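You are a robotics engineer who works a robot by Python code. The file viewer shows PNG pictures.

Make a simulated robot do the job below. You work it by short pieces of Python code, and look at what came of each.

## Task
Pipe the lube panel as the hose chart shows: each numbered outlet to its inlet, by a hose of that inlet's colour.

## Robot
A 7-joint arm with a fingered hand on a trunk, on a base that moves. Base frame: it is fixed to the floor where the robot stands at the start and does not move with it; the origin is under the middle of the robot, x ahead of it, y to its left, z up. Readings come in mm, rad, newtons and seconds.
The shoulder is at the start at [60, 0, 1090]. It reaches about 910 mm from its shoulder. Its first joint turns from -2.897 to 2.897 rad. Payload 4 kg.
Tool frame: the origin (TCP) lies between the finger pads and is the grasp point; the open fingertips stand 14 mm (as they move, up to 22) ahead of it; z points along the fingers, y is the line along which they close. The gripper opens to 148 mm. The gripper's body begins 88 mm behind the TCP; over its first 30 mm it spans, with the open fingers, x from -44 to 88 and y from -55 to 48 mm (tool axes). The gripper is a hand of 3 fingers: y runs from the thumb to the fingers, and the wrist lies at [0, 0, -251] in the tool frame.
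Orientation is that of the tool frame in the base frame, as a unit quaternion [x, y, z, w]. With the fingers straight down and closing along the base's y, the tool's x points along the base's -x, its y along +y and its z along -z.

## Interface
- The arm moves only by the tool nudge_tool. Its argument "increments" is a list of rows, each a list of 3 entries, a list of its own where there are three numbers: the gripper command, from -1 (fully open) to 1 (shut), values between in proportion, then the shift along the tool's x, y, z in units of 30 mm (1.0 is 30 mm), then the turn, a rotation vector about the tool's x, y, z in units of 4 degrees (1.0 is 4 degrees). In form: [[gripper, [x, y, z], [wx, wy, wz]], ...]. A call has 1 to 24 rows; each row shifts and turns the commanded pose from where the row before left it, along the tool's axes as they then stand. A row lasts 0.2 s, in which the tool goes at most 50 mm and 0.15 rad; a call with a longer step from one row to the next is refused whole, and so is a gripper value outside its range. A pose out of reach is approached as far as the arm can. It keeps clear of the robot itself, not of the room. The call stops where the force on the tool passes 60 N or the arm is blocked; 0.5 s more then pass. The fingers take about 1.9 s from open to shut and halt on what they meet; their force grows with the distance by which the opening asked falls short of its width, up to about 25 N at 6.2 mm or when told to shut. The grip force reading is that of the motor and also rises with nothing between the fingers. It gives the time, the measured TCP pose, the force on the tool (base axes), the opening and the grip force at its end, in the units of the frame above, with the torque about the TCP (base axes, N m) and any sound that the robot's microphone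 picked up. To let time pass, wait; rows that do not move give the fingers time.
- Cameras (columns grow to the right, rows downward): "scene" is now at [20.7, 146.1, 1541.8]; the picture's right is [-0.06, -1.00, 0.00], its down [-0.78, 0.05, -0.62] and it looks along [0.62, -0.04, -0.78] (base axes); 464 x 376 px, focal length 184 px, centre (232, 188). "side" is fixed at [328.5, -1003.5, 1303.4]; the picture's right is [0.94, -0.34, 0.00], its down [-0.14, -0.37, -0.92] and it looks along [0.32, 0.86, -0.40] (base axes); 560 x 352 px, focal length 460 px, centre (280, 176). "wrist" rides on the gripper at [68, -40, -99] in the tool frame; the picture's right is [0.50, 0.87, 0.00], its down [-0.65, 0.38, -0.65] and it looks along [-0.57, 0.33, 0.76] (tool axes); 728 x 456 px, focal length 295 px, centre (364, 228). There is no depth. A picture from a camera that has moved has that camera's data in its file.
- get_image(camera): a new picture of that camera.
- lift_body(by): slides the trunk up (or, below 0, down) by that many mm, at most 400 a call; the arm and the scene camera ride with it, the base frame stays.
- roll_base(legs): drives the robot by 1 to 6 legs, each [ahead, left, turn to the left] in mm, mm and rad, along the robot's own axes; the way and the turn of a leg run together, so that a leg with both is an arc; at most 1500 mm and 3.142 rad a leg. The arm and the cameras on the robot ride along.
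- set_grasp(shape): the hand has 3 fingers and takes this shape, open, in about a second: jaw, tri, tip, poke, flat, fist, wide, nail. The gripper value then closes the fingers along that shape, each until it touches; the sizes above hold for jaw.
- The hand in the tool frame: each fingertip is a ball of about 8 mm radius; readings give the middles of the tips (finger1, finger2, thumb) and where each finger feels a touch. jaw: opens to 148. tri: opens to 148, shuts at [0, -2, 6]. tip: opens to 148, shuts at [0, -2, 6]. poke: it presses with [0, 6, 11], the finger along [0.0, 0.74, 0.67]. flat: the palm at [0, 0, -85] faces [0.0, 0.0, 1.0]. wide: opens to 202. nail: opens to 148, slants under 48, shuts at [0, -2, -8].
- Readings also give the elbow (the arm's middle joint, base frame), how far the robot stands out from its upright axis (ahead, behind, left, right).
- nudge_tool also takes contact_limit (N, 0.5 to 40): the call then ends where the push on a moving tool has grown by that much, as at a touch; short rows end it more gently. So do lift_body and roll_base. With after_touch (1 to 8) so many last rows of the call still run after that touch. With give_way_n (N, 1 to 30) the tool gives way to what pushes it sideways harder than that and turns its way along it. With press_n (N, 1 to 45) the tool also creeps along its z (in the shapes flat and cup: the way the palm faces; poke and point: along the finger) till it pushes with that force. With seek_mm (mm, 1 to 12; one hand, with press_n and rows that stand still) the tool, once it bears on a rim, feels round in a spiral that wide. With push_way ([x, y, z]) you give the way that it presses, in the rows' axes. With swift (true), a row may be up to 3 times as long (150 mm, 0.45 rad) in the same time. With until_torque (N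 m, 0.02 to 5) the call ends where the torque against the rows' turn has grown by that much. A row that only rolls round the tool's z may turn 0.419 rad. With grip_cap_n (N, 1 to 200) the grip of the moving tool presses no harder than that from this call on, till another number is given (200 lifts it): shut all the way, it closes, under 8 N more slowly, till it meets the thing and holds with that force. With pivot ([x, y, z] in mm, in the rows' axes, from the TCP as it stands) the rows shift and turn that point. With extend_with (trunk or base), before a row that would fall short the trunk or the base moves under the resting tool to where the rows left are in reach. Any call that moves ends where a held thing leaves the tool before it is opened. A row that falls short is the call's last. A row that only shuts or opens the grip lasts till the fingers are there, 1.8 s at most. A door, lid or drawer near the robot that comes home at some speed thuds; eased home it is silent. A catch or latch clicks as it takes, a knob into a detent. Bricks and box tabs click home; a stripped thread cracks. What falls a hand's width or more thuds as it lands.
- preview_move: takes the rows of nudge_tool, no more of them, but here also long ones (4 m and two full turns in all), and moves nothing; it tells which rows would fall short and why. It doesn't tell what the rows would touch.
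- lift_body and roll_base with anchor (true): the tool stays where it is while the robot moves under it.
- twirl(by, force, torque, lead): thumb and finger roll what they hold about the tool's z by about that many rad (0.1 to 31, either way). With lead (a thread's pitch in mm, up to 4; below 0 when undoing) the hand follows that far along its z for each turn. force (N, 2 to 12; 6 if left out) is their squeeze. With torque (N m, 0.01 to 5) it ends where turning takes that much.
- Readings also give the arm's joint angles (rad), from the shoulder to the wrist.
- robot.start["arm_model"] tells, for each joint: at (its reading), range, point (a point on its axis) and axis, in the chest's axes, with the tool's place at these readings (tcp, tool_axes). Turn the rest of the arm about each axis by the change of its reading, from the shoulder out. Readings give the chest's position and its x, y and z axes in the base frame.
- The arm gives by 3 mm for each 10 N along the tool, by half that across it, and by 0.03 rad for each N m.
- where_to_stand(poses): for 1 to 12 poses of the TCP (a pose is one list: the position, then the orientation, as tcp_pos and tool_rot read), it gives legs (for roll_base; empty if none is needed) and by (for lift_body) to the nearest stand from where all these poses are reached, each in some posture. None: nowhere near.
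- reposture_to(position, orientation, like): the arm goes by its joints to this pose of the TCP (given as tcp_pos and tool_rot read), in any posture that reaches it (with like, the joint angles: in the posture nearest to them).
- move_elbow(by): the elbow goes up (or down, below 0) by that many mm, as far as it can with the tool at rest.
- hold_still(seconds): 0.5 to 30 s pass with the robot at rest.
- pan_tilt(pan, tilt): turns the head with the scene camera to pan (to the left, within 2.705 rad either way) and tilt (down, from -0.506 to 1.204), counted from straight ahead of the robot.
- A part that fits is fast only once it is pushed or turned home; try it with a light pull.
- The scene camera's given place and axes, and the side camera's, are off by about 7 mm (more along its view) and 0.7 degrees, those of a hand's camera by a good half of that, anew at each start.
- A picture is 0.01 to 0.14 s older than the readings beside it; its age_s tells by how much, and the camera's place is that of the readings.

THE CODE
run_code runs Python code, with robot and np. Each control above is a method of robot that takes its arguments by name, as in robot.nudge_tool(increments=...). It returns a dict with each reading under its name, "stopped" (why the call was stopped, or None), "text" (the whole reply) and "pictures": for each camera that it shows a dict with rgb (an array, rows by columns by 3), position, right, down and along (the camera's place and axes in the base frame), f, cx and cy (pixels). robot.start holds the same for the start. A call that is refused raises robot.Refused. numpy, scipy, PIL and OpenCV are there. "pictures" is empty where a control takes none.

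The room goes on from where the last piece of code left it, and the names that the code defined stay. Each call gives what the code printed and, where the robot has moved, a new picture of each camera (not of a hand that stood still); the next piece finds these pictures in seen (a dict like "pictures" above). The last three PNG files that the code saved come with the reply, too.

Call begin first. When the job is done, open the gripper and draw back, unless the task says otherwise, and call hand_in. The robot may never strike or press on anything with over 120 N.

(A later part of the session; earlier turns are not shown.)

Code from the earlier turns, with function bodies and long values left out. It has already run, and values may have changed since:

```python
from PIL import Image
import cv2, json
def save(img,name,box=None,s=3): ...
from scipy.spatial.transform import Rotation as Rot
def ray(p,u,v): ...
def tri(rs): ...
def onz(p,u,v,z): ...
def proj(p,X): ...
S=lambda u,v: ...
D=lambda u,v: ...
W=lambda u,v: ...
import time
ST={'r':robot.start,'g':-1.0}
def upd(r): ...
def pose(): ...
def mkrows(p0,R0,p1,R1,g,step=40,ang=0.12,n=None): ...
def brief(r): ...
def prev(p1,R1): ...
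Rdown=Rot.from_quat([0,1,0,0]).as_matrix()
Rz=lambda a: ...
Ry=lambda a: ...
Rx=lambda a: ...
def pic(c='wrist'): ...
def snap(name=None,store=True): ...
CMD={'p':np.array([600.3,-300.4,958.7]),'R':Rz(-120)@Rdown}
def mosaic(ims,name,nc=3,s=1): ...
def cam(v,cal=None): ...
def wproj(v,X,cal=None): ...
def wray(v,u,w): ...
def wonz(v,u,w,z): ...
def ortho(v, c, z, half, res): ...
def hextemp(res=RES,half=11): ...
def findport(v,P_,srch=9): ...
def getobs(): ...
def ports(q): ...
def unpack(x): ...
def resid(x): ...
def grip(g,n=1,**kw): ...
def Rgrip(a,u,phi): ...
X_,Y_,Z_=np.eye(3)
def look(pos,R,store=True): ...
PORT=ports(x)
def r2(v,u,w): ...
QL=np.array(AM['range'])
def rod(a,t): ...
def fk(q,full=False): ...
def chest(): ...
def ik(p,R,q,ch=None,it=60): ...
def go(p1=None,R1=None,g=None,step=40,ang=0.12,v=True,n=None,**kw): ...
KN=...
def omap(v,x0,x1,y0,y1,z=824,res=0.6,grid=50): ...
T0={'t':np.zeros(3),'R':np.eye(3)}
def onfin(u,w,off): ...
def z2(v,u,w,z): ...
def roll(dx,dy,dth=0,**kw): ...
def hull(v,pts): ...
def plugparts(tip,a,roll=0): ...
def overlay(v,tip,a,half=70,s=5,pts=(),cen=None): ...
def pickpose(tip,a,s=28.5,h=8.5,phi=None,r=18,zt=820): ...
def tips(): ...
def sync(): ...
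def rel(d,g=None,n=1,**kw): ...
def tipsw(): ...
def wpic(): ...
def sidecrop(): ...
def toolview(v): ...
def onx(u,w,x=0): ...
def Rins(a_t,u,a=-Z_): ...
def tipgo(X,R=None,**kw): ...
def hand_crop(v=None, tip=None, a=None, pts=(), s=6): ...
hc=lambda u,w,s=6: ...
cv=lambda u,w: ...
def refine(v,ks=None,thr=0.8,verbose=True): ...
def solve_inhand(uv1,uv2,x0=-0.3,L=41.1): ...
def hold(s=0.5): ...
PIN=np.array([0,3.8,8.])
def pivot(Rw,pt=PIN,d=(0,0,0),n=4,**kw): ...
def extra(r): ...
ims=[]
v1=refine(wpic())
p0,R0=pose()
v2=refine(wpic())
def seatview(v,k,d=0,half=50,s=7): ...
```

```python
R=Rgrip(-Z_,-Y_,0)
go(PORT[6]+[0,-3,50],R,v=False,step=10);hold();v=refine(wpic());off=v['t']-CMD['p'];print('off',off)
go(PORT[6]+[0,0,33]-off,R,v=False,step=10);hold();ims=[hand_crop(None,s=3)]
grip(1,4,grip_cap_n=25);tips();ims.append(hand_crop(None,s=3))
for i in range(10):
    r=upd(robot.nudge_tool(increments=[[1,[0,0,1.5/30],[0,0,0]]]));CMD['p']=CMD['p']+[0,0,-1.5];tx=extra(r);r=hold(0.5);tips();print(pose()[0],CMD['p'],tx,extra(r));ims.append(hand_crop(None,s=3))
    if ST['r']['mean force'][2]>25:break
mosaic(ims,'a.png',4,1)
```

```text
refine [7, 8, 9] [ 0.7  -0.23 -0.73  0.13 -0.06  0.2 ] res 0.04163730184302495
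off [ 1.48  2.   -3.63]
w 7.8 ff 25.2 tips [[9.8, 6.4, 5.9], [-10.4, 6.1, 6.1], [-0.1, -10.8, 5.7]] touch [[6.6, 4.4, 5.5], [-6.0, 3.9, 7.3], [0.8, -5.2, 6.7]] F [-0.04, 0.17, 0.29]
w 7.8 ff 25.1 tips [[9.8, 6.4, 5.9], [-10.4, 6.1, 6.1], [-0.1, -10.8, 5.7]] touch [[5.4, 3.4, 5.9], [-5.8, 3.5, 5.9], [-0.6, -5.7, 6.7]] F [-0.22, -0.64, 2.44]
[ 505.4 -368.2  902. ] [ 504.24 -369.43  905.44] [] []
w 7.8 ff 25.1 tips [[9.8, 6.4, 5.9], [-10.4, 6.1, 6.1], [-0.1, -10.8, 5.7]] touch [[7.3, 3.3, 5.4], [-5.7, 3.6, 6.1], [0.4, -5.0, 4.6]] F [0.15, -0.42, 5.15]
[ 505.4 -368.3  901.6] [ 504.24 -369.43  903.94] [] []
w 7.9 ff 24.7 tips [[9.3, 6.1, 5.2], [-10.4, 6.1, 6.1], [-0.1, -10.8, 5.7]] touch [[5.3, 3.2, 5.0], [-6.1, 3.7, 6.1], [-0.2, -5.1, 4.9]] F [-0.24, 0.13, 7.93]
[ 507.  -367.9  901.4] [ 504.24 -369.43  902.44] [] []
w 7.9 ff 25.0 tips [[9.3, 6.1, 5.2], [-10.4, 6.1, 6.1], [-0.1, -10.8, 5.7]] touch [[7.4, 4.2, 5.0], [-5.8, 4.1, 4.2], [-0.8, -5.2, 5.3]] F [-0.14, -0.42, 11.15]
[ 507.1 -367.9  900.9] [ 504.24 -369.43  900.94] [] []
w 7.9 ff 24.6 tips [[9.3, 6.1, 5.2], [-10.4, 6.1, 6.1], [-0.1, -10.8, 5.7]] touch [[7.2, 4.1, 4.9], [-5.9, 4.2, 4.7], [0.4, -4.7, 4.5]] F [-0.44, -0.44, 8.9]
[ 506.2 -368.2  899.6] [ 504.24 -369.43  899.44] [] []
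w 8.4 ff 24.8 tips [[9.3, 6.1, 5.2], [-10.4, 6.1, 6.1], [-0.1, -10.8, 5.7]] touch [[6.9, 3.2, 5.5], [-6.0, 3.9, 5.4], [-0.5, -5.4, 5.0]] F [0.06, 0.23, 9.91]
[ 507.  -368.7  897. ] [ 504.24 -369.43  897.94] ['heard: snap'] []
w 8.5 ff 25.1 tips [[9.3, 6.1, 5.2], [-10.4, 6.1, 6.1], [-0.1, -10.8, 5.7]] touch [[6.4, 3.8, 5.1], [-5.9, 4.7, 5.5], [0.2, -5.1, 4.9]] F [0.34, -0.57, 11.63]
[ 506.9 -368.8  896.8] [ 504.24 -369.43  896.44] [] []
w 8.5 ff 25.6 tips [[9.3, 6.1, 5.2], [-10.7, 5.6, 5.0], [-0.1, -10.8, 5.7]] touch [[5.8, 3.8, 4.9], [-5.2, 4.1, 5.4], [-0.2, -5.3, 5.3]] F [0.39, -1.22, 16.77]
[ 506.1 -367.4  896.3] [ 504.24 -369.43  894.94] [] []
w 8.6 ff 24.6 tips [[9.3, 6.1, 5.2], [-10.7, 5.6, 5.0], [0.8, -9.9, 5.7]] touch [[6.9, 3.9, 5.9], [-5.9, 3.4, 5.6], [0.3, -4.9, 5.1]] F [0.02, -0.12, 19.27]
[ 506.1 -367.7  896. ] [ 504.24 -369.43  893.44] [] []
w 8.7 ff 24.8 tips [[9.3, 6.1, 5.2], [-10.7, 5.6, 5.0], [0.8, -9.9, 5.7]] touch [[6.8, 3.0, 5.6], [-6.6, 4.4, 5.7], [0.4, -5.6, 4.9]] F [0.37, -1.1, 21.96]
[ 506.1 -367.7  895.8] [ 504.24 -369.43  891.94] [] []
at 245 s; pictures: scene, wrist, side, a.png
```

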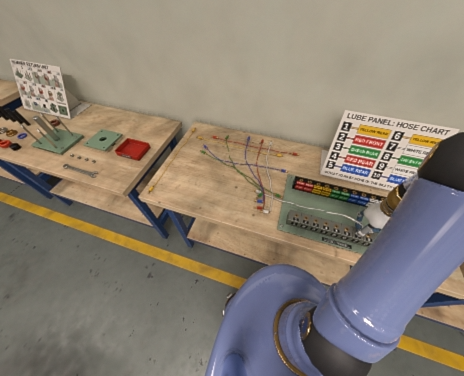

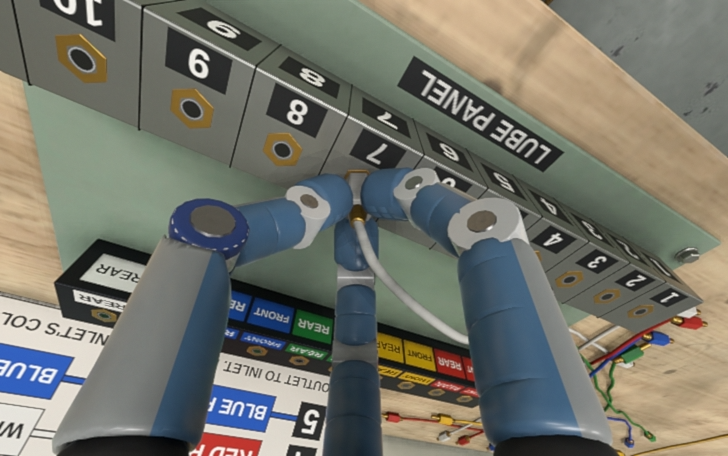

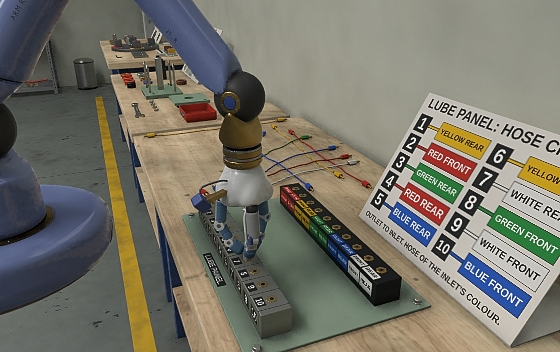

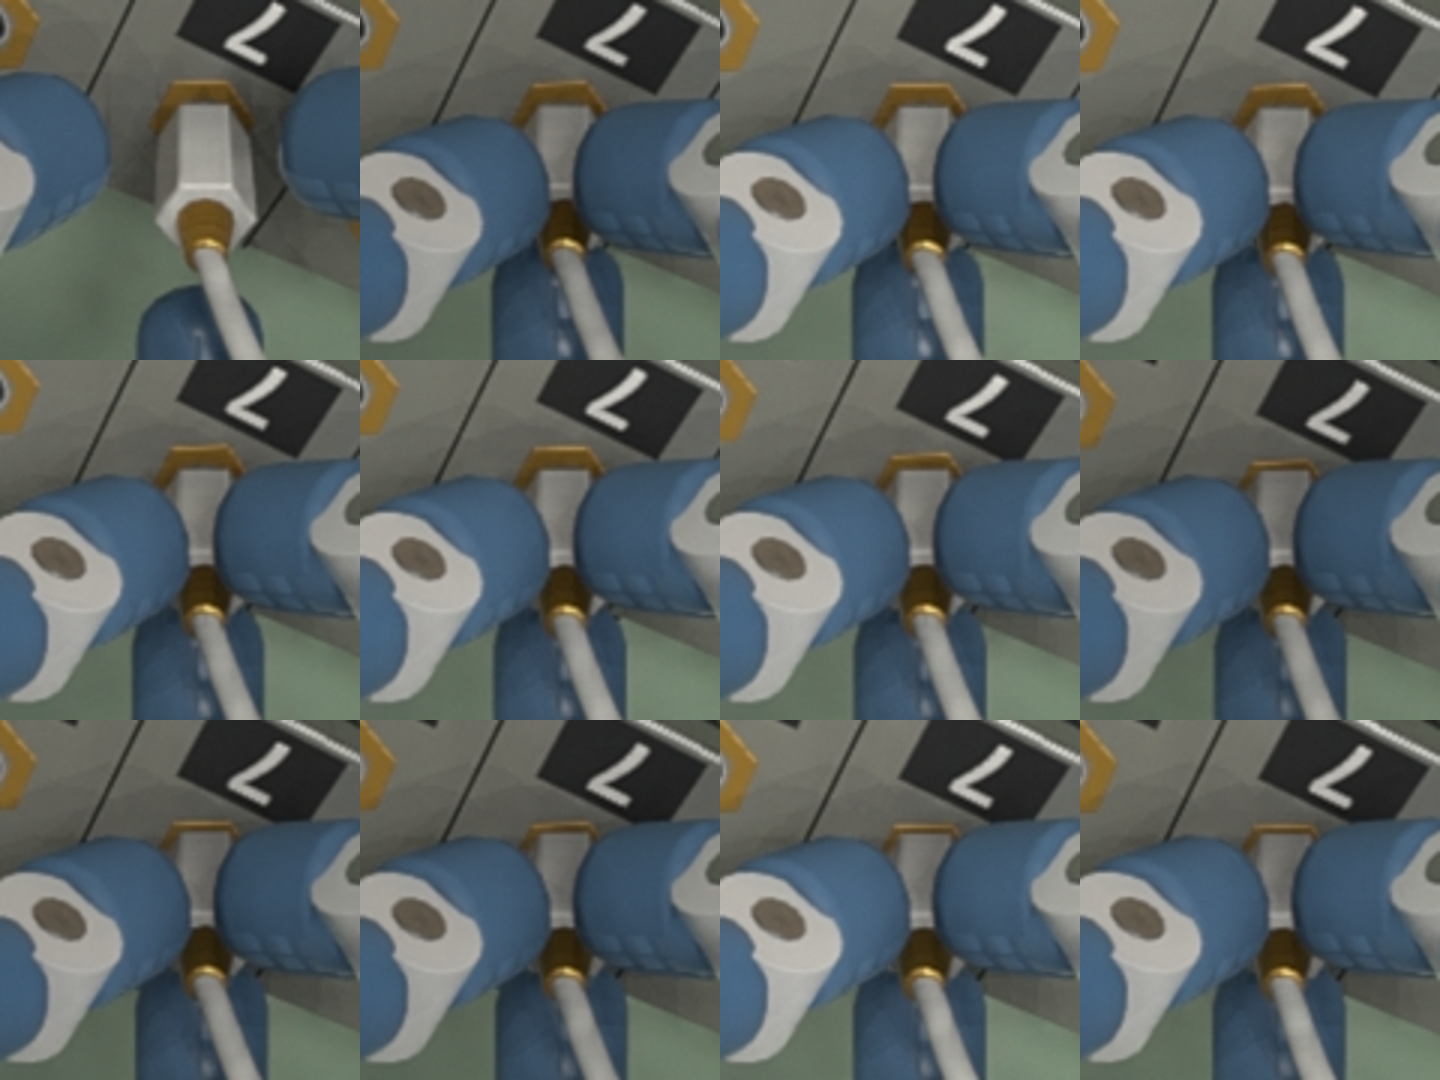

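```python
def raw(d,g=None,n=1,**kw):
    g=ST['g'] if g is None else g;ST['g']=g
    dd=CMD['R'].T@np.array(d,float)/30/n
    r=upd(robot.nudge_tool(increments=[[float(g),[float(x) for x in dd],[0,0,0]]]*n,**kw))
    if r['stopped']: sync()
    else: CMD['p']=CMD['p']+np.array(d,float)
    return r
raw([0,0,8],n=2);hold();tips();print(pose()[0])
raw([0,0,3],n=2);hold();tips();print(pose()[0])
raw([0,0,-2]);grip(0.6,3);sync()
hold();v1=refine(wpic())
go(CMD['p']+[0,-25,70],v=False,step=15)
go([560,-400,1080],v=False)
A=look([600,-120,1010],Rz(30)@Rdown,False)
grip(-1,2)
A=look([520,40,1000],Rx(-25)@Rz(45)@Rdown,False)
save(seatview(v1,6,s=4),'a.png',None,1)
save(omap(A,420,900,-200,400,res=0.5),'b.png',None,1)
```

```text
w 8.6 ff 25.2 tips [[9.3, 6.1, 5.2], [-10.7, 5.6, 5.0], [0.8, -9.9, 5.7]] touch [[5.5, 2.4, 4.9], [-5.7, 3.1, 4.8], [1.0, -5.8, 5.1]] F [1.25, -1.79, 4.35]
[ 506.  -367.4  896.8]
w 8.1 ff 24.9 tips [[11.1, 6.2, 5.8], [-10.7, 5.6, 5.0], [0.8, -9.9, 5.7]] touch [[7.3, 3.3, 6.7], [-5.9, 3.6, 7.1], [-0.3, -5.2, 6.5]] F [-1.64, -0.3, -0.2]
[ 506.8 -368.4  898.9]
refine [8, 9] [-0.22  0.1  -1.39  0.16  0.02  0.18] res 0.08596774820003361
at 261 s; pictures: scene, wrist, side, a.png, b.png
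```

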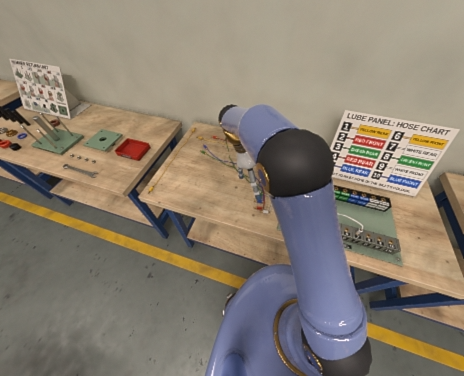

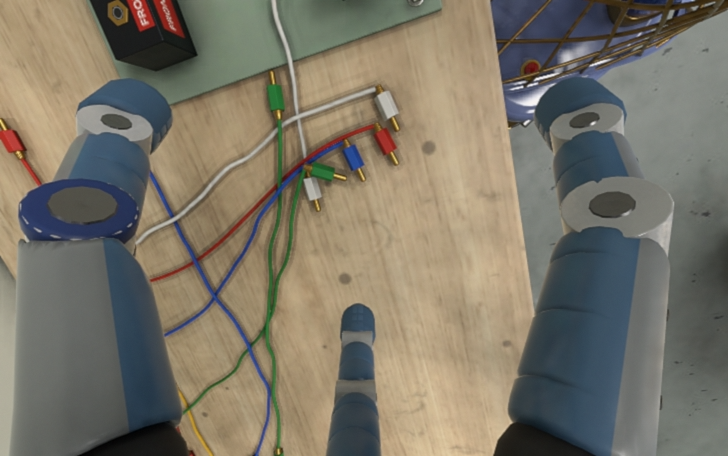

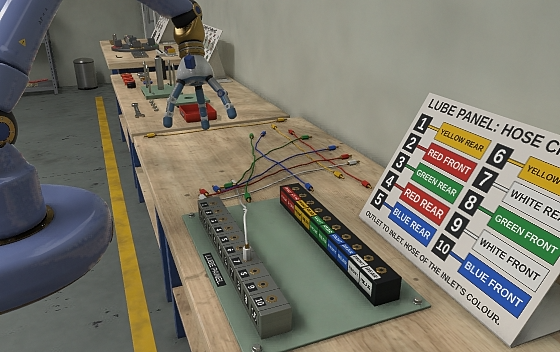

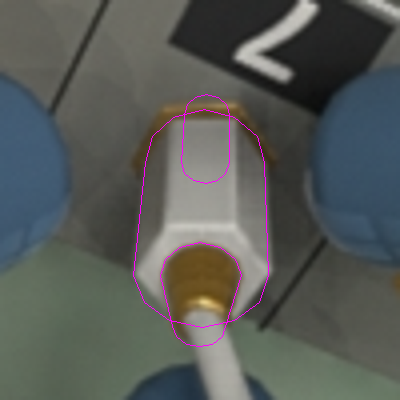

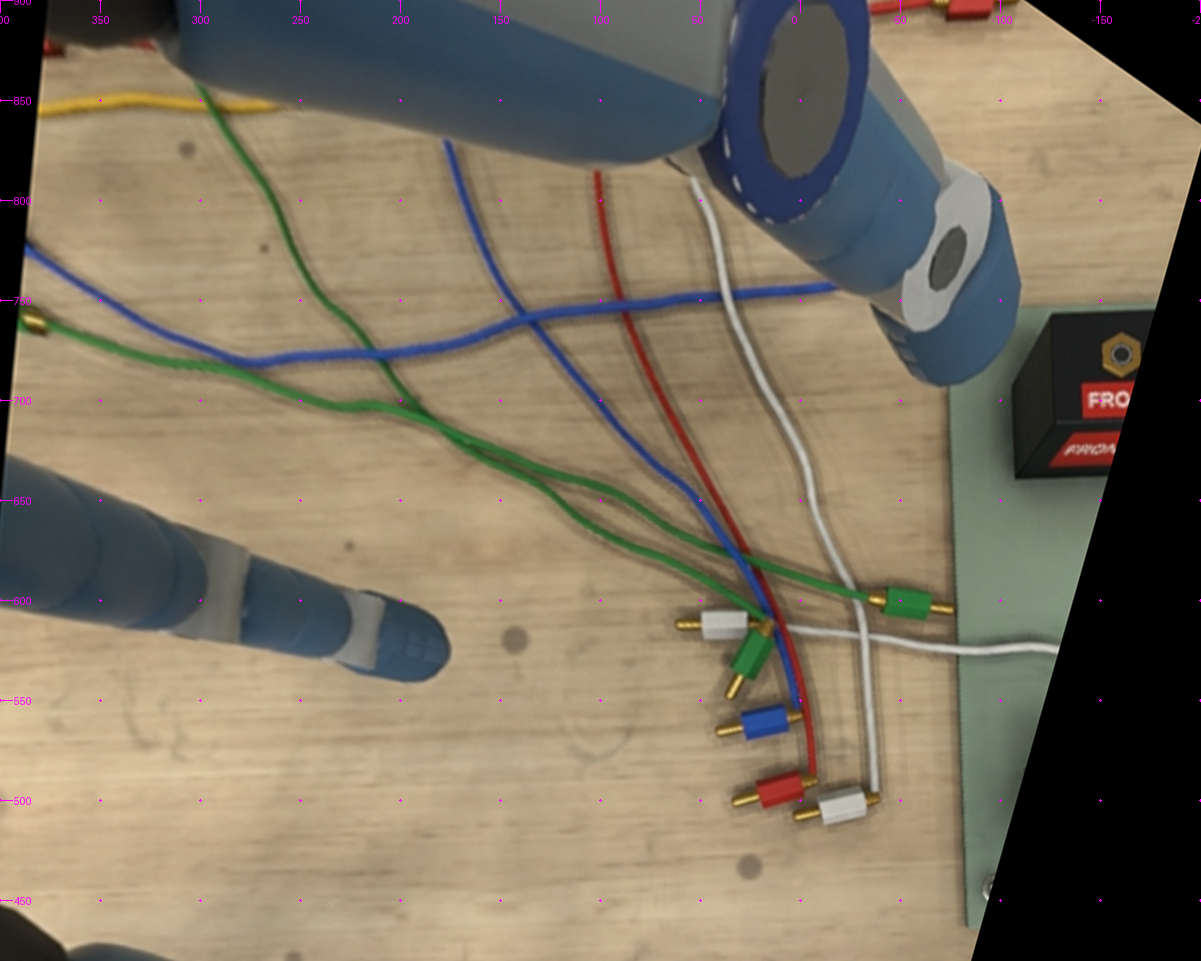

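```python
from scipy.optimize import minimize
sig=lambda x:1/(1+np.exp(-np.clip(x,-30,30)))
def classes(im,col):
    hsv=cv2.cvtColor(im.astype(np.float32)/255,cv2.COLOR_RGB2HSV);H,S_,V=hsv[...,0],hsv[...,1],hsv[...,2]
    dh=lambda h:np.abs((H-h+180)%360-180)
    brass=sig((S_-0.50)/0.04)*sig((13-dh(39))/2)
    if col=='w': c=sig((0.17-S_)/0.03)*sig((V-0.3)/0.05)
    elif col=='r': c=sig((S_-0.5)/0.05)*sig((15-dh(0))/3)
    elif col=='g': c=sig((S_-0.42)/0.05)*sig((45-dh(130))/5)
    elif col=='b': c=sig((S_-0.45)/0.06)*sig((12-dh(224))/2)
    else: c=brass
    return brass,c,(H,S_,V)
def raster(v,pts,u0,w0,shape,ss):
    h=(hull(v,pts)-[u0,w0]+0.5)*ss-0.5;M=np.zeros(shape,np.uint8)
    cv2.fillConvexPoly(M,np.round(h*16).astype(np.int32),255,cv2.LINE_AA,4);return M.astype(np.float32)/255
def plugparts(tip,a,roll=0):
    a=np.array(a,float);a/=np.linalg.norm(a);e1=np.cross(a,Z_ if abs(a[2])<0.95 else X_);e1/=np.linalg.norm(e1);e2=np.cross(a,e1)
    t=np.arange(16)*2*np.pi/16+roll;C_=np.outer(np.cos(t),e1)+np.outer(np.sin(t),e2)
    ring=lambda s,r:tip-a*s+r*C_
    return dict(pin=np.vstack([ring(0,1.7),ring(0.5,2.4),ring(1.4,2.8),ring(13,2.8)]),body=np.vstack([ring(13,6.8),ring(35.3,6.8)]),fer=np.vstack([ring(35.3,4.2),ring(43.8,2.7)]),hose=np.vstack([ring(43.8,1.9),ring(47,1.9)]))
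def masks(v,tip,a,u0,w0,shape,ss):
    P_=plugparts(tip,a);m={k:raster(v,P_[k],u0,w0,shape,ss) for k in ('pin','body','fer','hose')}
    o,_=cam(v);front=(tip-24*a-o)@a>0   # camera sees the hose end
    if front:
        col=np.maximum(m['body']*(1-m['fer']),m['hose']);br=np.maximum(m['fer']*(1-m['hose']),m['pin']*(1-m['body']))
    else:
        col=np.maximum(m['body']*(1-m['pin']),m['hose']*(1-m['fer']));br=np.maximum(m['pin'],m['fer']*(1-m['body']))
    return br,col
def fitflat(v,c,hd,col,z=826.5,srch=8,dh=(0,)):
    # c: body centre (x,y), hd: heading of pin in degrees
    cen=wproj(v,[c[0],c[1],z]);dist=np.linalg.norm(cam(v)[0]-[c[0],c[1],z]);half=int(295/dist*(38+srch)*1.3);ss=3 if half>45 else 4
    u0,w0=int(cen[0])-half,int(cen[1])-half
    im=np.array(Image.fromarray(v['rgb']).crop((u0,w0,u0+2*half,w0+2*half)).resize((2*half*ss,)*2,Image.BICUBIC))
    B_,C_,_=classes(im,col);B_-=0.5;C_=C_-0.5 if col!='y' else B_
    def mk(x):
        a=np.array([np.cos(np.radians(x[2]*3)),np.sin(np.radians(x[2]*3)),0]);return np.array([x[0],x[1],z])+24.15*a,a
    def f(x,norm=False):
        br,cl=masks(v,*mk(x),u0,w0,B_.shape,ss);s=-(2*(br*B_).sum()+(cl*C_).sum())
        return s/(2*br.sum()+cl.sum())*2 if norm else s
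    g=np.arange(-srch,srch+0.1,4)
    c0=sorted([(f([c[0]+i,c[1]+j,(hd+k)/3]),c[0]+i,c[1]+j,(hd+k)/3) for i in g for j in g for k in dh])[:2]
    best=min([minimize(f,x[1:],method='Nelder-Mead',options=dict(initial_simplex=np.array(x[1:])+np.vstack([np.zeros(3),2*np.eye(3)]),xatol=0.05,fatol=0.5)) for x in c0],key=lambda r:r.fun)
    tip,a=mk(best.x);q=-f(best.x,True);print('fit',col,'centre',best.x[:2],'hd %.1f q %.2f'%(best.x[2]*3,q));return tip,a,q
t0=time.time();ims=[]
for c,hd,col in [((588,38),90,'w'),((497,-21),100,'w'),((505,10),105,'r'),((540,18),100,'b'),((575,25),150,'g'),((598,-54),-97,'g')]:
    tp,a,q=fitflat(A,c,hd,col);ims.append(overlay(A,tp,a,half=35,s=4))
print(time.time()-t0);mosaic(ims,'a.png',6,1)
```

```text
fit w centre [586.87  36.94] hd 88.8 q 0.46
fit w centre [497.14 -20.02] hd 102.4 q 0.53
fit r centre [505.49  10.44] hd 105.6 q 0.57
fit b centre [538.7   18.34] hd 101.5 q 0.38
fit g centre [571.29  24.76] hd 152.1 q 0.50
fit g centre [597.72 -52.37] hd -98.1 q 0.56
3.377584934234619
at 261 s; pictures: a.png
```

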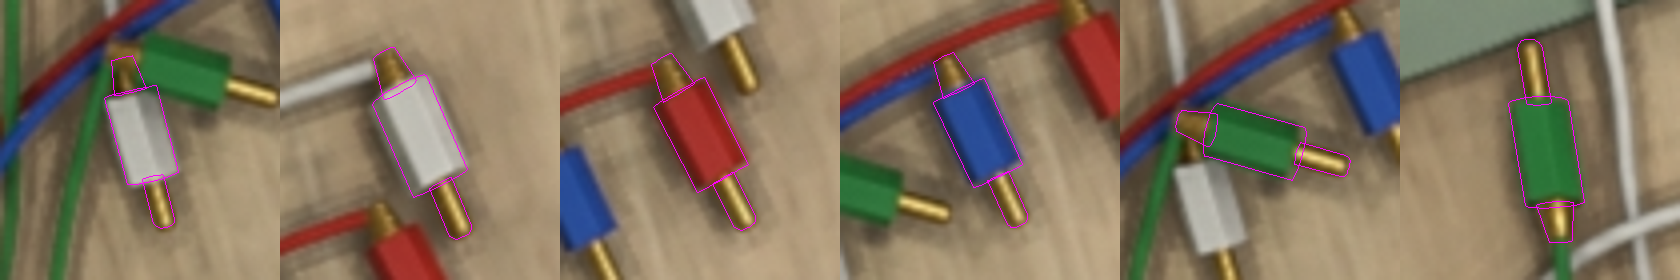

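```python
QM=QL.mean(1);QR=(QL[:,1]-QL[:,0])/2
def ikn(p,R,q,ch=None,it=80):
    c,Rc=ch or chest();p=Rc.T@(np.array(p,float)-c);R=Rc.T@R;q=np.array(q,float)
    for i in range(it):
        pp,RR,ps,axs=fk(q,True);e=np.r_[p-pp,Rot.from_matrix(R@RR.T).as_rotvec()*250]
        J=np.vstack([np.cross(axs,pp-ps).T,axs.T*250]);Jp=J.T@np.linalg.inv(J@J.T+200*np.eye(6))
        dq=Jp@e
        if i<it-10:
            u=(q-QM)/QR;gq=-0.25*u**7;gq[2]-=0.03*q[2]
            dq=dq+(np.eye(7)-Jp@J)@gq
        elif np.linalg.norm(e)<0.3:break
        dq*=min(1,0.3/(np.abs(dq).max()+1e-9));q=np.clip(q+dq,QL[:,0],QL[:,1])
    return q,np.linalg.norm(e)
def margin(q): return np.minimum(q-QL[:,0],QL[:,1]-q).min()
def postures(p,R,ch=None):
    c,Rc=ch or chest();w=Rc.T@(np.array(p)-251*R[:,2]-c);j1=-np.arctan2(w[1],w[0]-60);out=[]
    for j7 in (-2.2,0,2.2):
        for j6 in (1,-0.8):
            q,e=ikn(p,R,[j1,0.9,0,1.2,0,j6,j7],ch,50)
            if e<1 and not any(np.abs(q-o).max()<0.3 for o in out): out.append(q)
    return sorted(out,key=lambda q:-margin(q))
p,R=pickpose([962,58,826.5],[1,0,0])
for by in (-200,-100,0,100,200):
    print(by,[(np.round(q,2).tolist(),round(margin(q),2)) for q in postures(p,R,(np.array([75,by,1094.]),np.eye(3)))])
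print(ST['r']['joint angles'])
```

```text
-200 [([-0.44, 1.47, -0.09, 0.59, -1.1, 0.34, -1.75], np.float64(0.55)), ([-0.34, 1.47, 0.24, 0.59, 1.66, -0.44, 1.46], np.float64(0.55)), ([-0.56, 1.5, -0.51, 0.59, -0.38, 0.26, -2.07], np.float64(0.55)), ([-0.5, 1.48, -0.31, 0.59, -0.75, 0.29, -1.88], np.float64(0.55)), ([-0.69, 1.66, -1.22, 0.59, -2.13, -0.33, 0.36], np.float64(0.4))]
-100 [([-0.25, 1.3, 0.03, 0.95, 1.21, -0.25, 2.06], np.float64(0.76)), ([-0.51, 1.37, -0.57, 0.95, -0.6, -0.04, -1.88], np.float64(0.69)), ([-0.55, 1.39, -0.66, 0.95, -1.07, -0.07, -1.33], np.float64(0.67))]
0 [([0.11, 1.28, 0.41, 1.09, 0.78, -0.32, 2.06], np.float64(0.78)), ([-0.38, 1.31, -0.56, 1.09, -0.59, -0.22, -1.99], np.float64(0.75))]
100 [([-0.15, 1.28, -0.44, 1.1, -0.74, -0.31, -2.06], np.float64(0.78)), ([0.42, 1.36, 0.71, 1.1, 0.72, -0.3, 1.74], np.float64(0.7))]
200 [([0.17, 1.29, -0.14, 0.98, -1.09, -0.28, -2.07], np.float64(0.77)), ([0.5, 1.36, 0.58, 0.98, 0.59, -0.07, 1.9], np.float64(0.7)), ([0.54, 1.39, 0.7, 0.98, 0.94, -0.12, 1.43], np.float64(0.67))]
[-0.869, 0.614, -0.23, 1.463, -0.208, 1.358, -1.625]
at 261 s; pictures: none, as the robot has not moved
```

```python
def pv(wps,per=4,show=True):
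    p0,R0=CMD['p'],CMD['R'];rows=[]
    for p1,R1 in wps:
        p1=np.array(p1,float);rows+=mkrows(p0,R0,p1,R1,ST['g'],n=per);p0,R0=p1,R1
    r=robot.preview_move(increments=rows)
    if show:print('PV:',r['text'][:600])
    return r
p,R=pickpose([962,58,826.5],[1,0,0])
r=pv([([700,40,1020],R),(p+[-30,0,90],R),(p,R),([800,0,1000],R),([650,-20,1380],R)]);print(r.keys())
```

```text
PV: every row is in reach
fingertips at the last pose, as now bent (base frame): [[634.0, -93.0, 1341.0], [633.0, 49.0, 1342.0], [701.0, -22.0, 1444.0]]
dict_keys(['stopped', 'text', 'every row is in reach', 'fingertips at the last pose, as now bent (base frame)', 'pictures'])
at 261 s; pictures: scene, wrist, side
```

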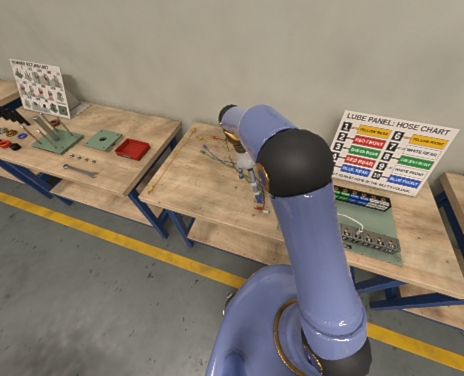

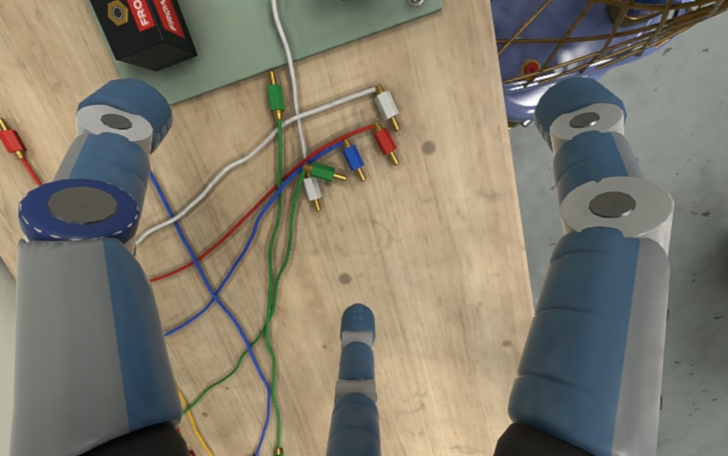

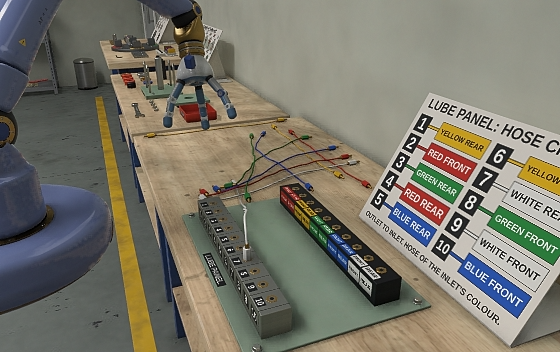

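```python
def viewpose(c,R,dist=200,px=(364,190)):
    o,d=wray(T0,*px);return np.array(c,float)-R@(o+d*dist)
vp=viewpose([938,58,826.5],R,210);print(vp)
go([700,40,1020],R,g=0,v=False);go(vp,R);hold();v=wpic();print(ST['r']['joint angles'])
tp,a,q=fitflat(v,(938,58),0,'w',srch=16,dh=(-20,0,20))
save(overlay(v,tp,a,half=50,s=5),'a.png',None,1)
```

```text
[883.87  26.49 888.9 ]
t 265.0 p [881.3, 26.0, 888.3] F [0.5, 0.2, -0.4] w 73.4 ff 0.0 stop None
   err [-2.57 -0.49 -0.6 ] [-0.04  0.35  0.25]
[-0.796, 1.3, -0.84, 1.138, -1.534, -0.115, -0.696]
fit w centre [939.55  60.73] hd 5.5 q 0.53
at 266 s; pictures: scene, wrist, side, a.png
```

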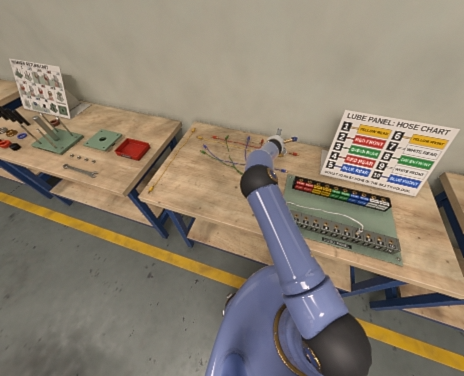

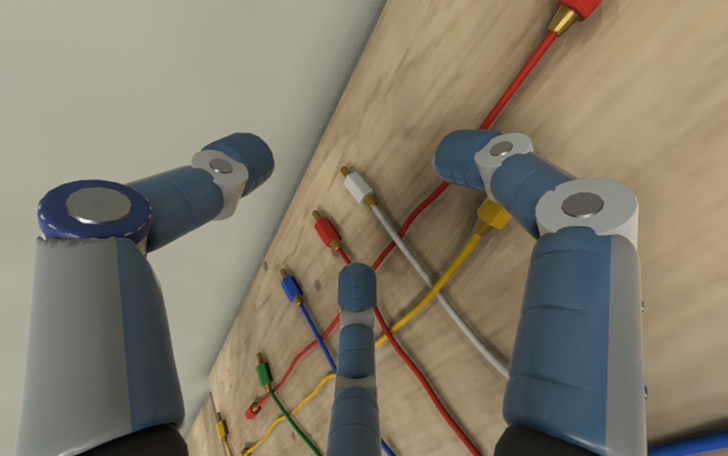

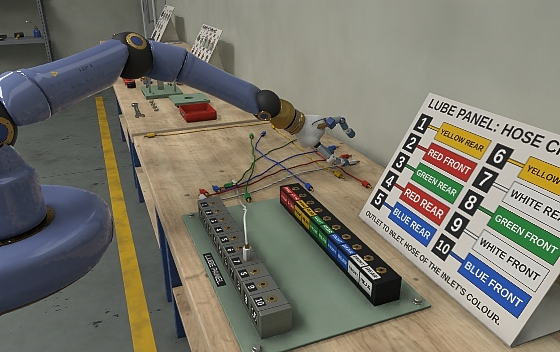

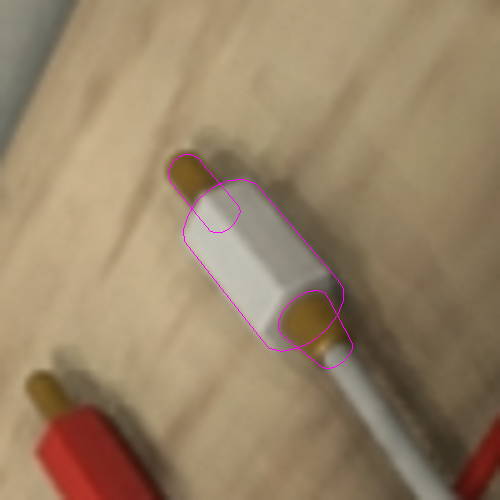

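```python
def resync():
    hold();p,R=pose()
    if np.linalg.norm(p-CMD['p'])>3.5 or np.degrees(np.linalg.norm(Rot.from_matrix(R@CMD['R'].T).as_rotvec()))>0.7: sync()
def setdown(tp,a,col,phi=35,zt=820,s=28.5,gpre=0.62):
    p,R=pickpose(tp,a,s=s,phi=phi,zt=zt)
    go(p+[0,0,30],R,g=gpre,v=False,step=20);grip(gpre,2);resync()
    go(p+[0,0,8],R,v=False,step=10);hold();v=wpic()
    hd=np.degrees(np.arctan2(a[1],a[0]));tp2,a2,q=fitflat(v,(tp-24.15*a)[:2],hd,col,z=zt+6.5,srch=4)
    r=go(CMD['p']+[0,0,-12],R,v=False,step=1.5,contact_limit=3);hold();tips()
    fz=tipsw()[:2,2];print('finger z',fz)
    v=wpic();dz=zt+8.3-(v['t']+v['R']@np.array([0,ST['r']['grip_width']*0.25+3.7,6]))[2];print('dz',dz)
    v['t']=v['t']+[0,0,np.clip(dz,-2,2)]
    tp2,a2,q=fitflat(v,(tp2-24.15*a2)[:2],hd,col,z=zt+6.5,srch=4)
    p2,R2=pickpose(tp2,a2,s=s,phi=phi,zt=zt);d=p2-v['t'];d[2]=0;print('correction',d,'along/lat',d@a2,d@np.cross(Z_,a2),'dh',np.degrees(Rot.from_matrix(R2@v['R'].T).as_rotvec()[2]))
    return v,tp2,a2,d
v,tp2,a2,d=setdown(tp,a,'w')
save(overlay(v,tp2,a2,half=50,s=5),'a.png',None,1)
```

```text
fit w centre [937.91  59.56] hd 5.6 q 0.33
t 271.6 p [931.8, 60.8, 841.5] F [0.2, -0.2, 2.8] w 28.0 ff 0.0 stop stopped in row 6: the force on the tool changed by as much as was asked; the commanded pose now lies on the row's line, as far along as the tool got
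   err [-3.66  0.46  6.19] [-0.01  0.45  0.22]
   >> touch: [[22.2, 17.4, 11.1], [-22.8, 16.5, 10.6], -]
   >> stopped in row 6: the force on the tool changed by as much as was asked; the commanded pose now lies on the row's line, as far along as the tool got
w 27.9 ff 0.0 tips [[19.1, 9.8, 6.6], [-19.5, 9.9, 5.6], [0.3, -21.8, 5.6]] touch [[22.7, 16.8, 11.5], [-21.7, 17.2, 10.6], None] F [0.45, 0.79, 2.79]
finger z [829.88 830.4 ]
dz -1.2240157062719845
fit w centre [937.56  59.2 ] hd 5.5 q 0.41
correction [ 1.57 -2.    0.  ] along/lat 1.3739899740225572 -2.138272990644449 dh -0.267832018732114
at 272 s; pictures: scene, wrist, side, a.png
```

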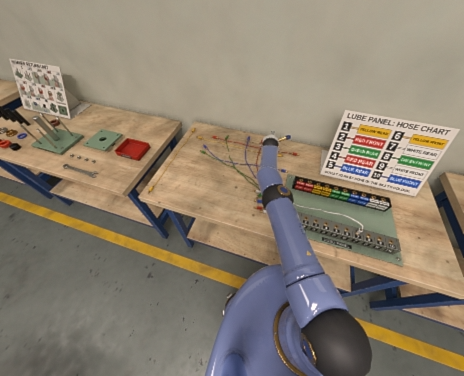

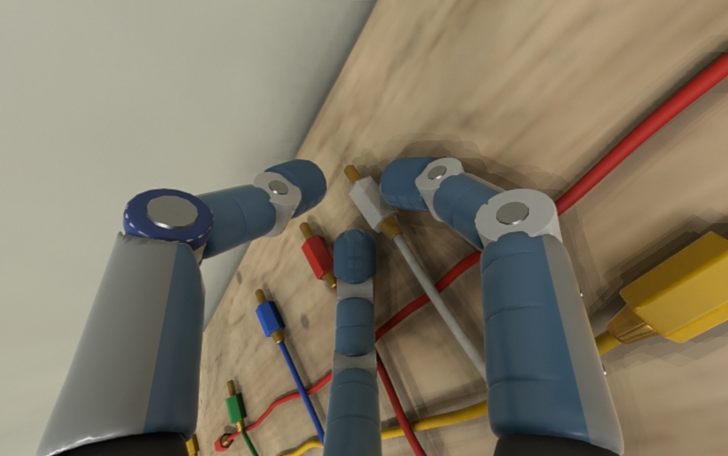

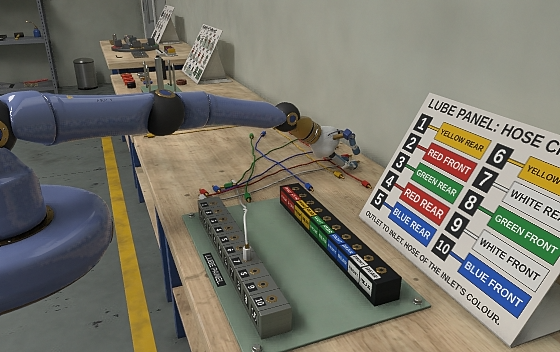

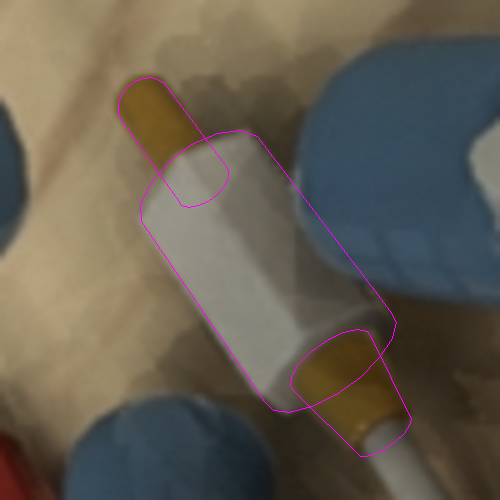

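```python
raw([0,0,2]);raw(d);raw([0,0,-1.8]);hold();tips()
ims=[]
for g,dz,cap in ((0.70,-1.2,4),(0.76,-1.0,4),(0.82,-1.0,4),(0.87,-1.2,4),(0.87,-1.0,4),(1,-0.7,4)):
    raw([0,0,dz],g=g,n=2,grip_cap_n=cap);grip(g,3);tips();print('   z',tipsw()[:,2]);ims.append(hand_crop(s=3))
mosaic(ims,'a.png',3,1)
```

```text
w 27.8 ff 0.1 tips [[18.5, 9.1, 6.3], [-18.6, 9.9, 6.1], [0.3, -21.8, 5.6]] touch [[22.2, 16.2, 10.4], [-22.4, 17.6, 10.9], None] F [-0.45, 0.45, 2.6]
w 22.3 ff 0.1 tips [[17.7, 8.7, 6.0], [-17.4, 8.6, 5.9], [0.3, -19.1, 6.4]] touch [[19.4, 16.7, 11.5], [-19.8, 16.4, 10.7], None] F [0.11, 0.04, 1.82]
   z [829.73 829.88 852.12]
w 16.2 ff 0.0 tips [[15.0, 7.8, 6.0], [-14.5, 8.2, 5.4], [0.0, -16.0, 6.2]] touch [[15.7, 14.9, 9.5], [-14.8, 14.1, 10.3], None] F [-0.26, 0.17, 0.2]
   z [829.36 829.39 848.61]
w 12.9 ff 0.0 tips [[14.2, 6.8, 5.9], [-13.3, 7.9, 6.6], [-0.4, -14.8, 6.1]] touch [[9.5, 11.2, 9.2], [-10.1, 11.2, 9.3], None] F [0.21, 0.13, 2.62]
   z [829.31 828.06 846.85]
w 11.7 ff 4.2 tips [[12.6, 4.3, 5.5], [-12.9, 4.2, 5.9], [0.7, -10.7, 4.6]] touch [[7.8, 6.6, 7.3], [-7.6, 6.4, 6.8], None] F [-0.19, 0.28, 0.59]
   z [829.93 829.73 842.65]
w 11.8 ff 3.4 tips [[13.0, 4.8, 4.9], [-12.2, 5.1, 5.5], [0.7, -10.7, 4.6]] touch [[8.5, 7.1, 7.1], [-7.2, 7.5, 6.8], None] F [-1.0, -0.05, 1.43]
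   z [828.67 828.03 841.45]
w 11.6 ff 4.0 tips [[13.3, 4.1, 5.5], [-11.4, 3.4, 4.9], [0.7, -10.7, 4.6]] touch [[9.7, 7.3, 6.8], [-7.1, 6.3, 7.4], None] F [-1.29, -0.26, 2.81]
   z [828.89 829.77 841.45]
at 285 s; pictures: scene, wrist, side, a.png
```

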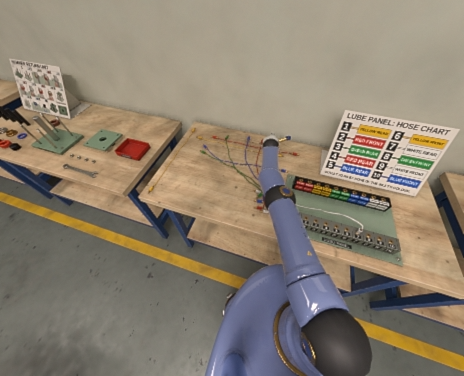

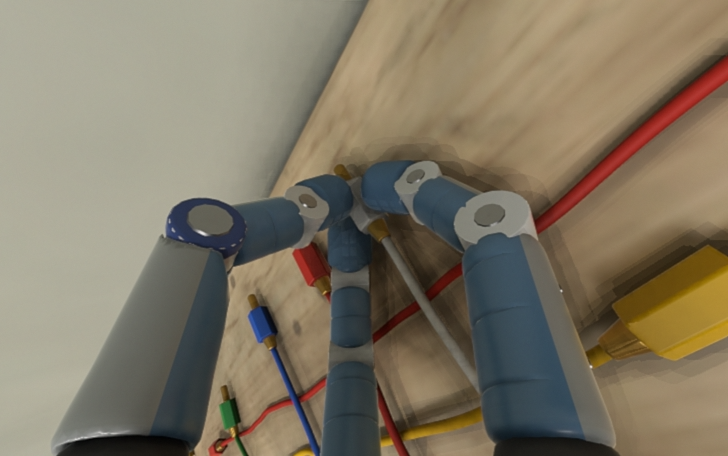

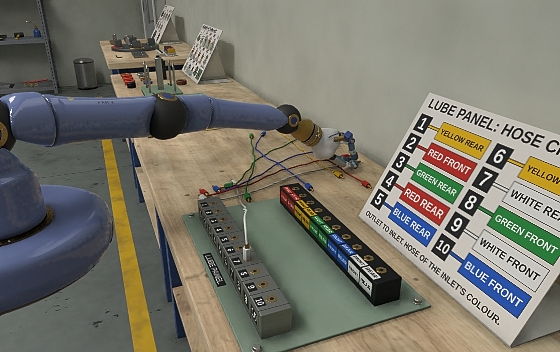

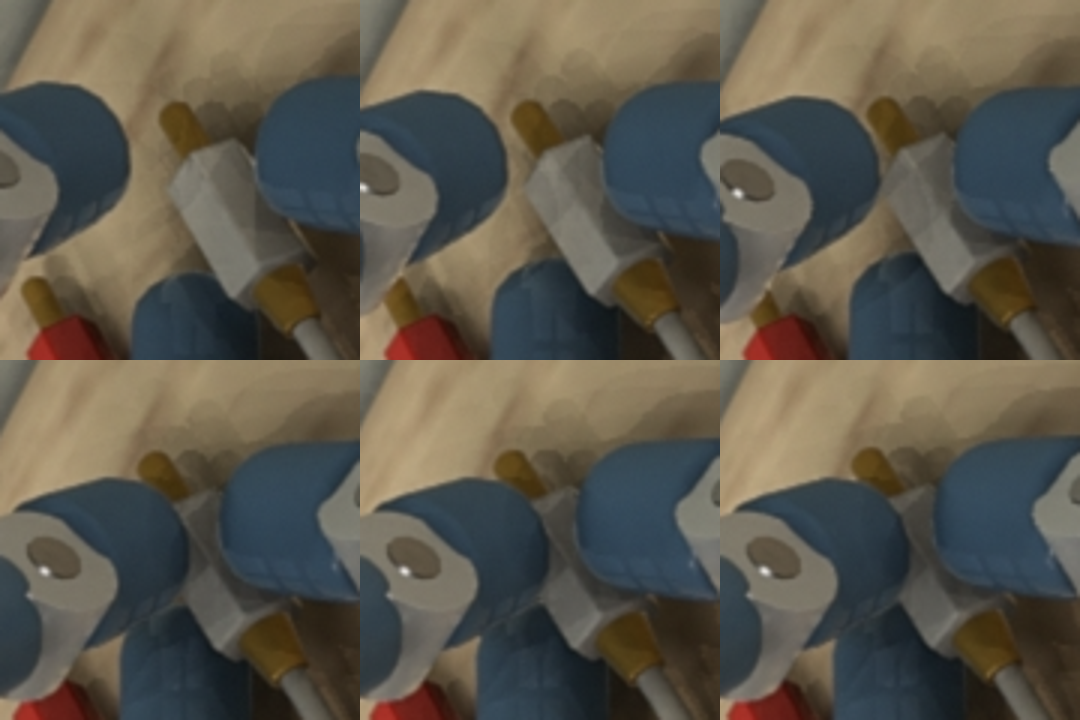

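```python
ims=[]
for dz,cap in ((-0.7,8),(-0.7,14),(-0.5,25)):
    raw([0,0,dz],g=1,n=2,grip_cap_n=cap);grip(1,4);tips();print('   z',tipsw()[:,2]);ims.append(hand_crop(s=3))
for dz in (4,8,15):
    raw([0,0,dz],n=3);hold();tips();ims.append(hand_crop(s=3))
mosaic(ims,'a.png',3,1)
```

```text
w 11.6 ff 8.1 tips [[13.2, 3.0, 5.2], [-12.7, 2.8, 5.0], [0.3, -7.7, 3.4]] touch [[7.4, 5.6, 7.0], [-6.9, 5.3, 6.7], [0.2, -2.6, 6.7]] F [-0.8, -0.37, 3.39]
   z [829.46 829.7  839.2 ]
w 11.0 ff 14.0 tips [[11.0, 0.2, 4.7], [-10.0, 1.8, 3.0], [0.0, -5.8, 3.1]] touch [[5.1, 2.8, 7.6], [-5.2, 3.1, 6.0], [0.0, -1.2, 5.0]] F [-0.43, -0.36, 6.53]
   z [832.41 832.11 838.25]
w 11.6 ff 25.1 tips [[11.0, 0.2, 4.7], [-10.0, 1.8, 3.0], [0.4, -5.3, 1.5]] touch [[5.4, 3.5, 8.5], [-6.1, 2.9, 7.5], [0.2, -0.8, 3.7]] F [0.18, -0.38, 6.33]
   z [832.42 832.09 838.75]
w 11.2 ff 25.3 tips [[11.1, 2.7, 4.5], [-9.7, 1.7, 4.2], [-0.4, -4.0, 1.1]] touch [[6.5, 3.4, 9.4], [-6.1, 4.0, 8.7], [-0.4, -0.6, 3.8]] F [-0.01, -0.02, 1.14]
w 11.1 ff 24.9 tips [[11.2, 2.1, 4.6], [-9.7, 1.7, 4.2], [-0.4, -4.0, 1.1]] touch [[6.2, 4.9, 9.1], [-5.5, 4.5, 7.6], [0.2, -1.3, 4.6]] F [-0.36, -0.01, -0.45]
w 9.9 ff 24.8 tips [[10.8, 2.9, 4.4], [-9.8, 3.5, 4.3], [-0.1, -4.4, 1.7]] touch [[5.8, 5.0, 8.4], [-6.2, 3.6, 7.9], [-0.1, -0.7, 5.3]] F [-0.45, 0.25, -0.33]
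at 295 s; pictures: scene, wrist, side, a.png
```

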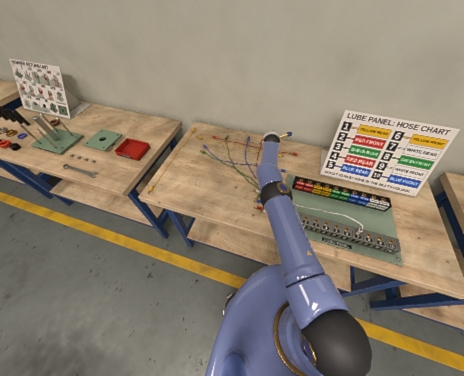

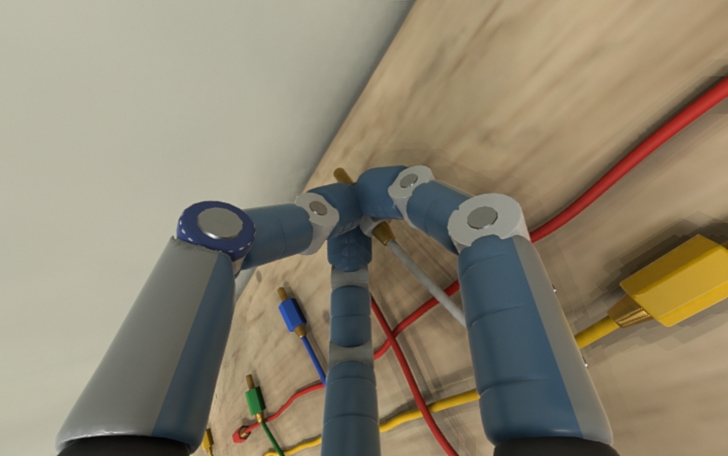

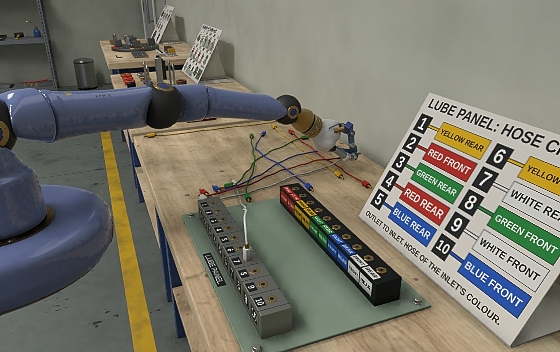

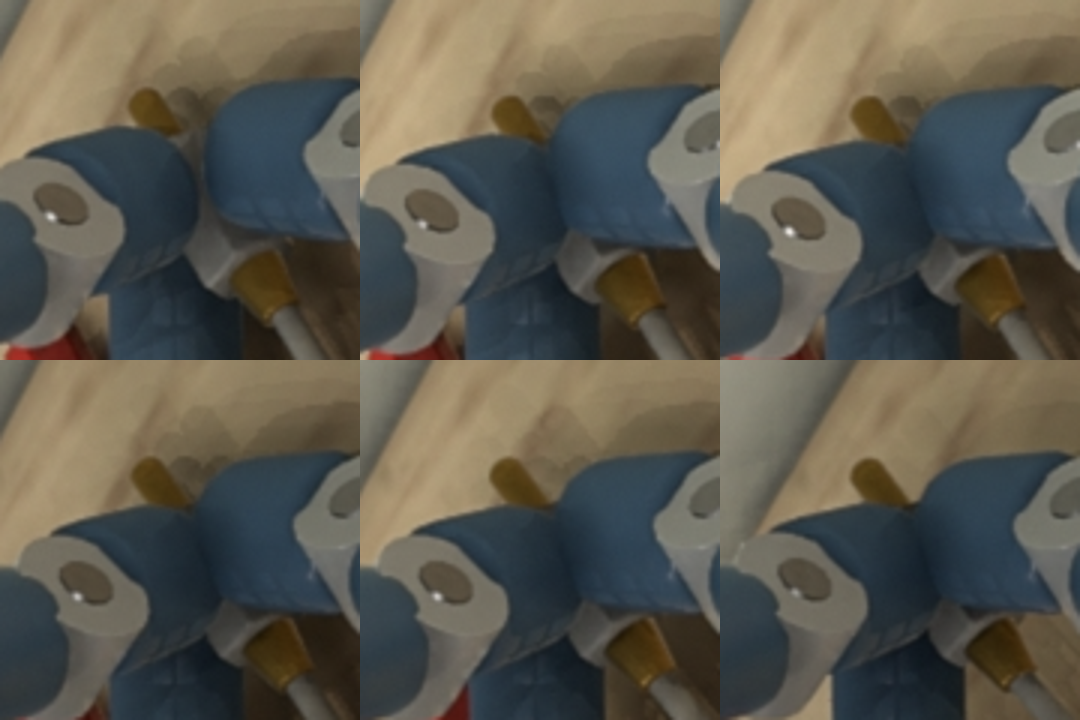

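```python
def sidecrop(box=(110,0,400,260)): return pic('side')['rgb'][box[1]:box[3],box[0]:box[2]]
ims=[];hs=[]
for P_ in ([880,20,950],[780,0,1060],[680,-10,1170],[620,-20,1280]):
    go(P_,step=15,v=False);hold();tips();ims.append(sidecrop());hs.append(hand_crop(s=3))
mosaic(ims,'a.png',4,1.5);mosaic(hs,'b.png',4,0.7);print(ST['r']['joint angles'])
```

```text
w 10.3 ff 24.7 tips [[10.4, 4.1, 4.8], [-9.8, 3.5, 4.3], [-0.1, -4.4, 1.7]] touch [[5.7, 4.7, 8.4], [-6.6, 5.2, 8.0], [-0.2, -0.6, 5.2]] F [0.24, -0.5, -0.38]
w 11.2 ff 24.2 tips [[11.5, 2.7, 4.3], [-9.8, 3.5, 4.3], [-0.2, -3.7, 1.7]] touch [[5.5, 4.0, 8.4], [-6.4, 4.1, 8.1], None] F [0.09, 0.12, -0.54]
w 11.2 ff 25.0 tips [[11.5, 2.7, 4.3], [-9.8, 3.5, 4.3], [-0.2, -3.7, 1.7]] touch [[5.6, 4.6, 9.3], [-6.0, 4.2, 8.3], None] F [0.1, -0.37, -0.05]
w 11.3 ff 24.5 tips [[11.2, 2.5, 4.4], [-9.8, 3.5, 4.3], [0.2, -3.6, -0.4]] touch [[6.2, 3.8, 9.9], [-6.1, 3.6, 8.9], None] F [-0.25, 0.06, -0.45]
[-1.88, 0.653, -2.005, 1.798, -2.225, -0.737, -0.41]
at 309 s; pictures: scene, wrist, side, a.png, b.png
```

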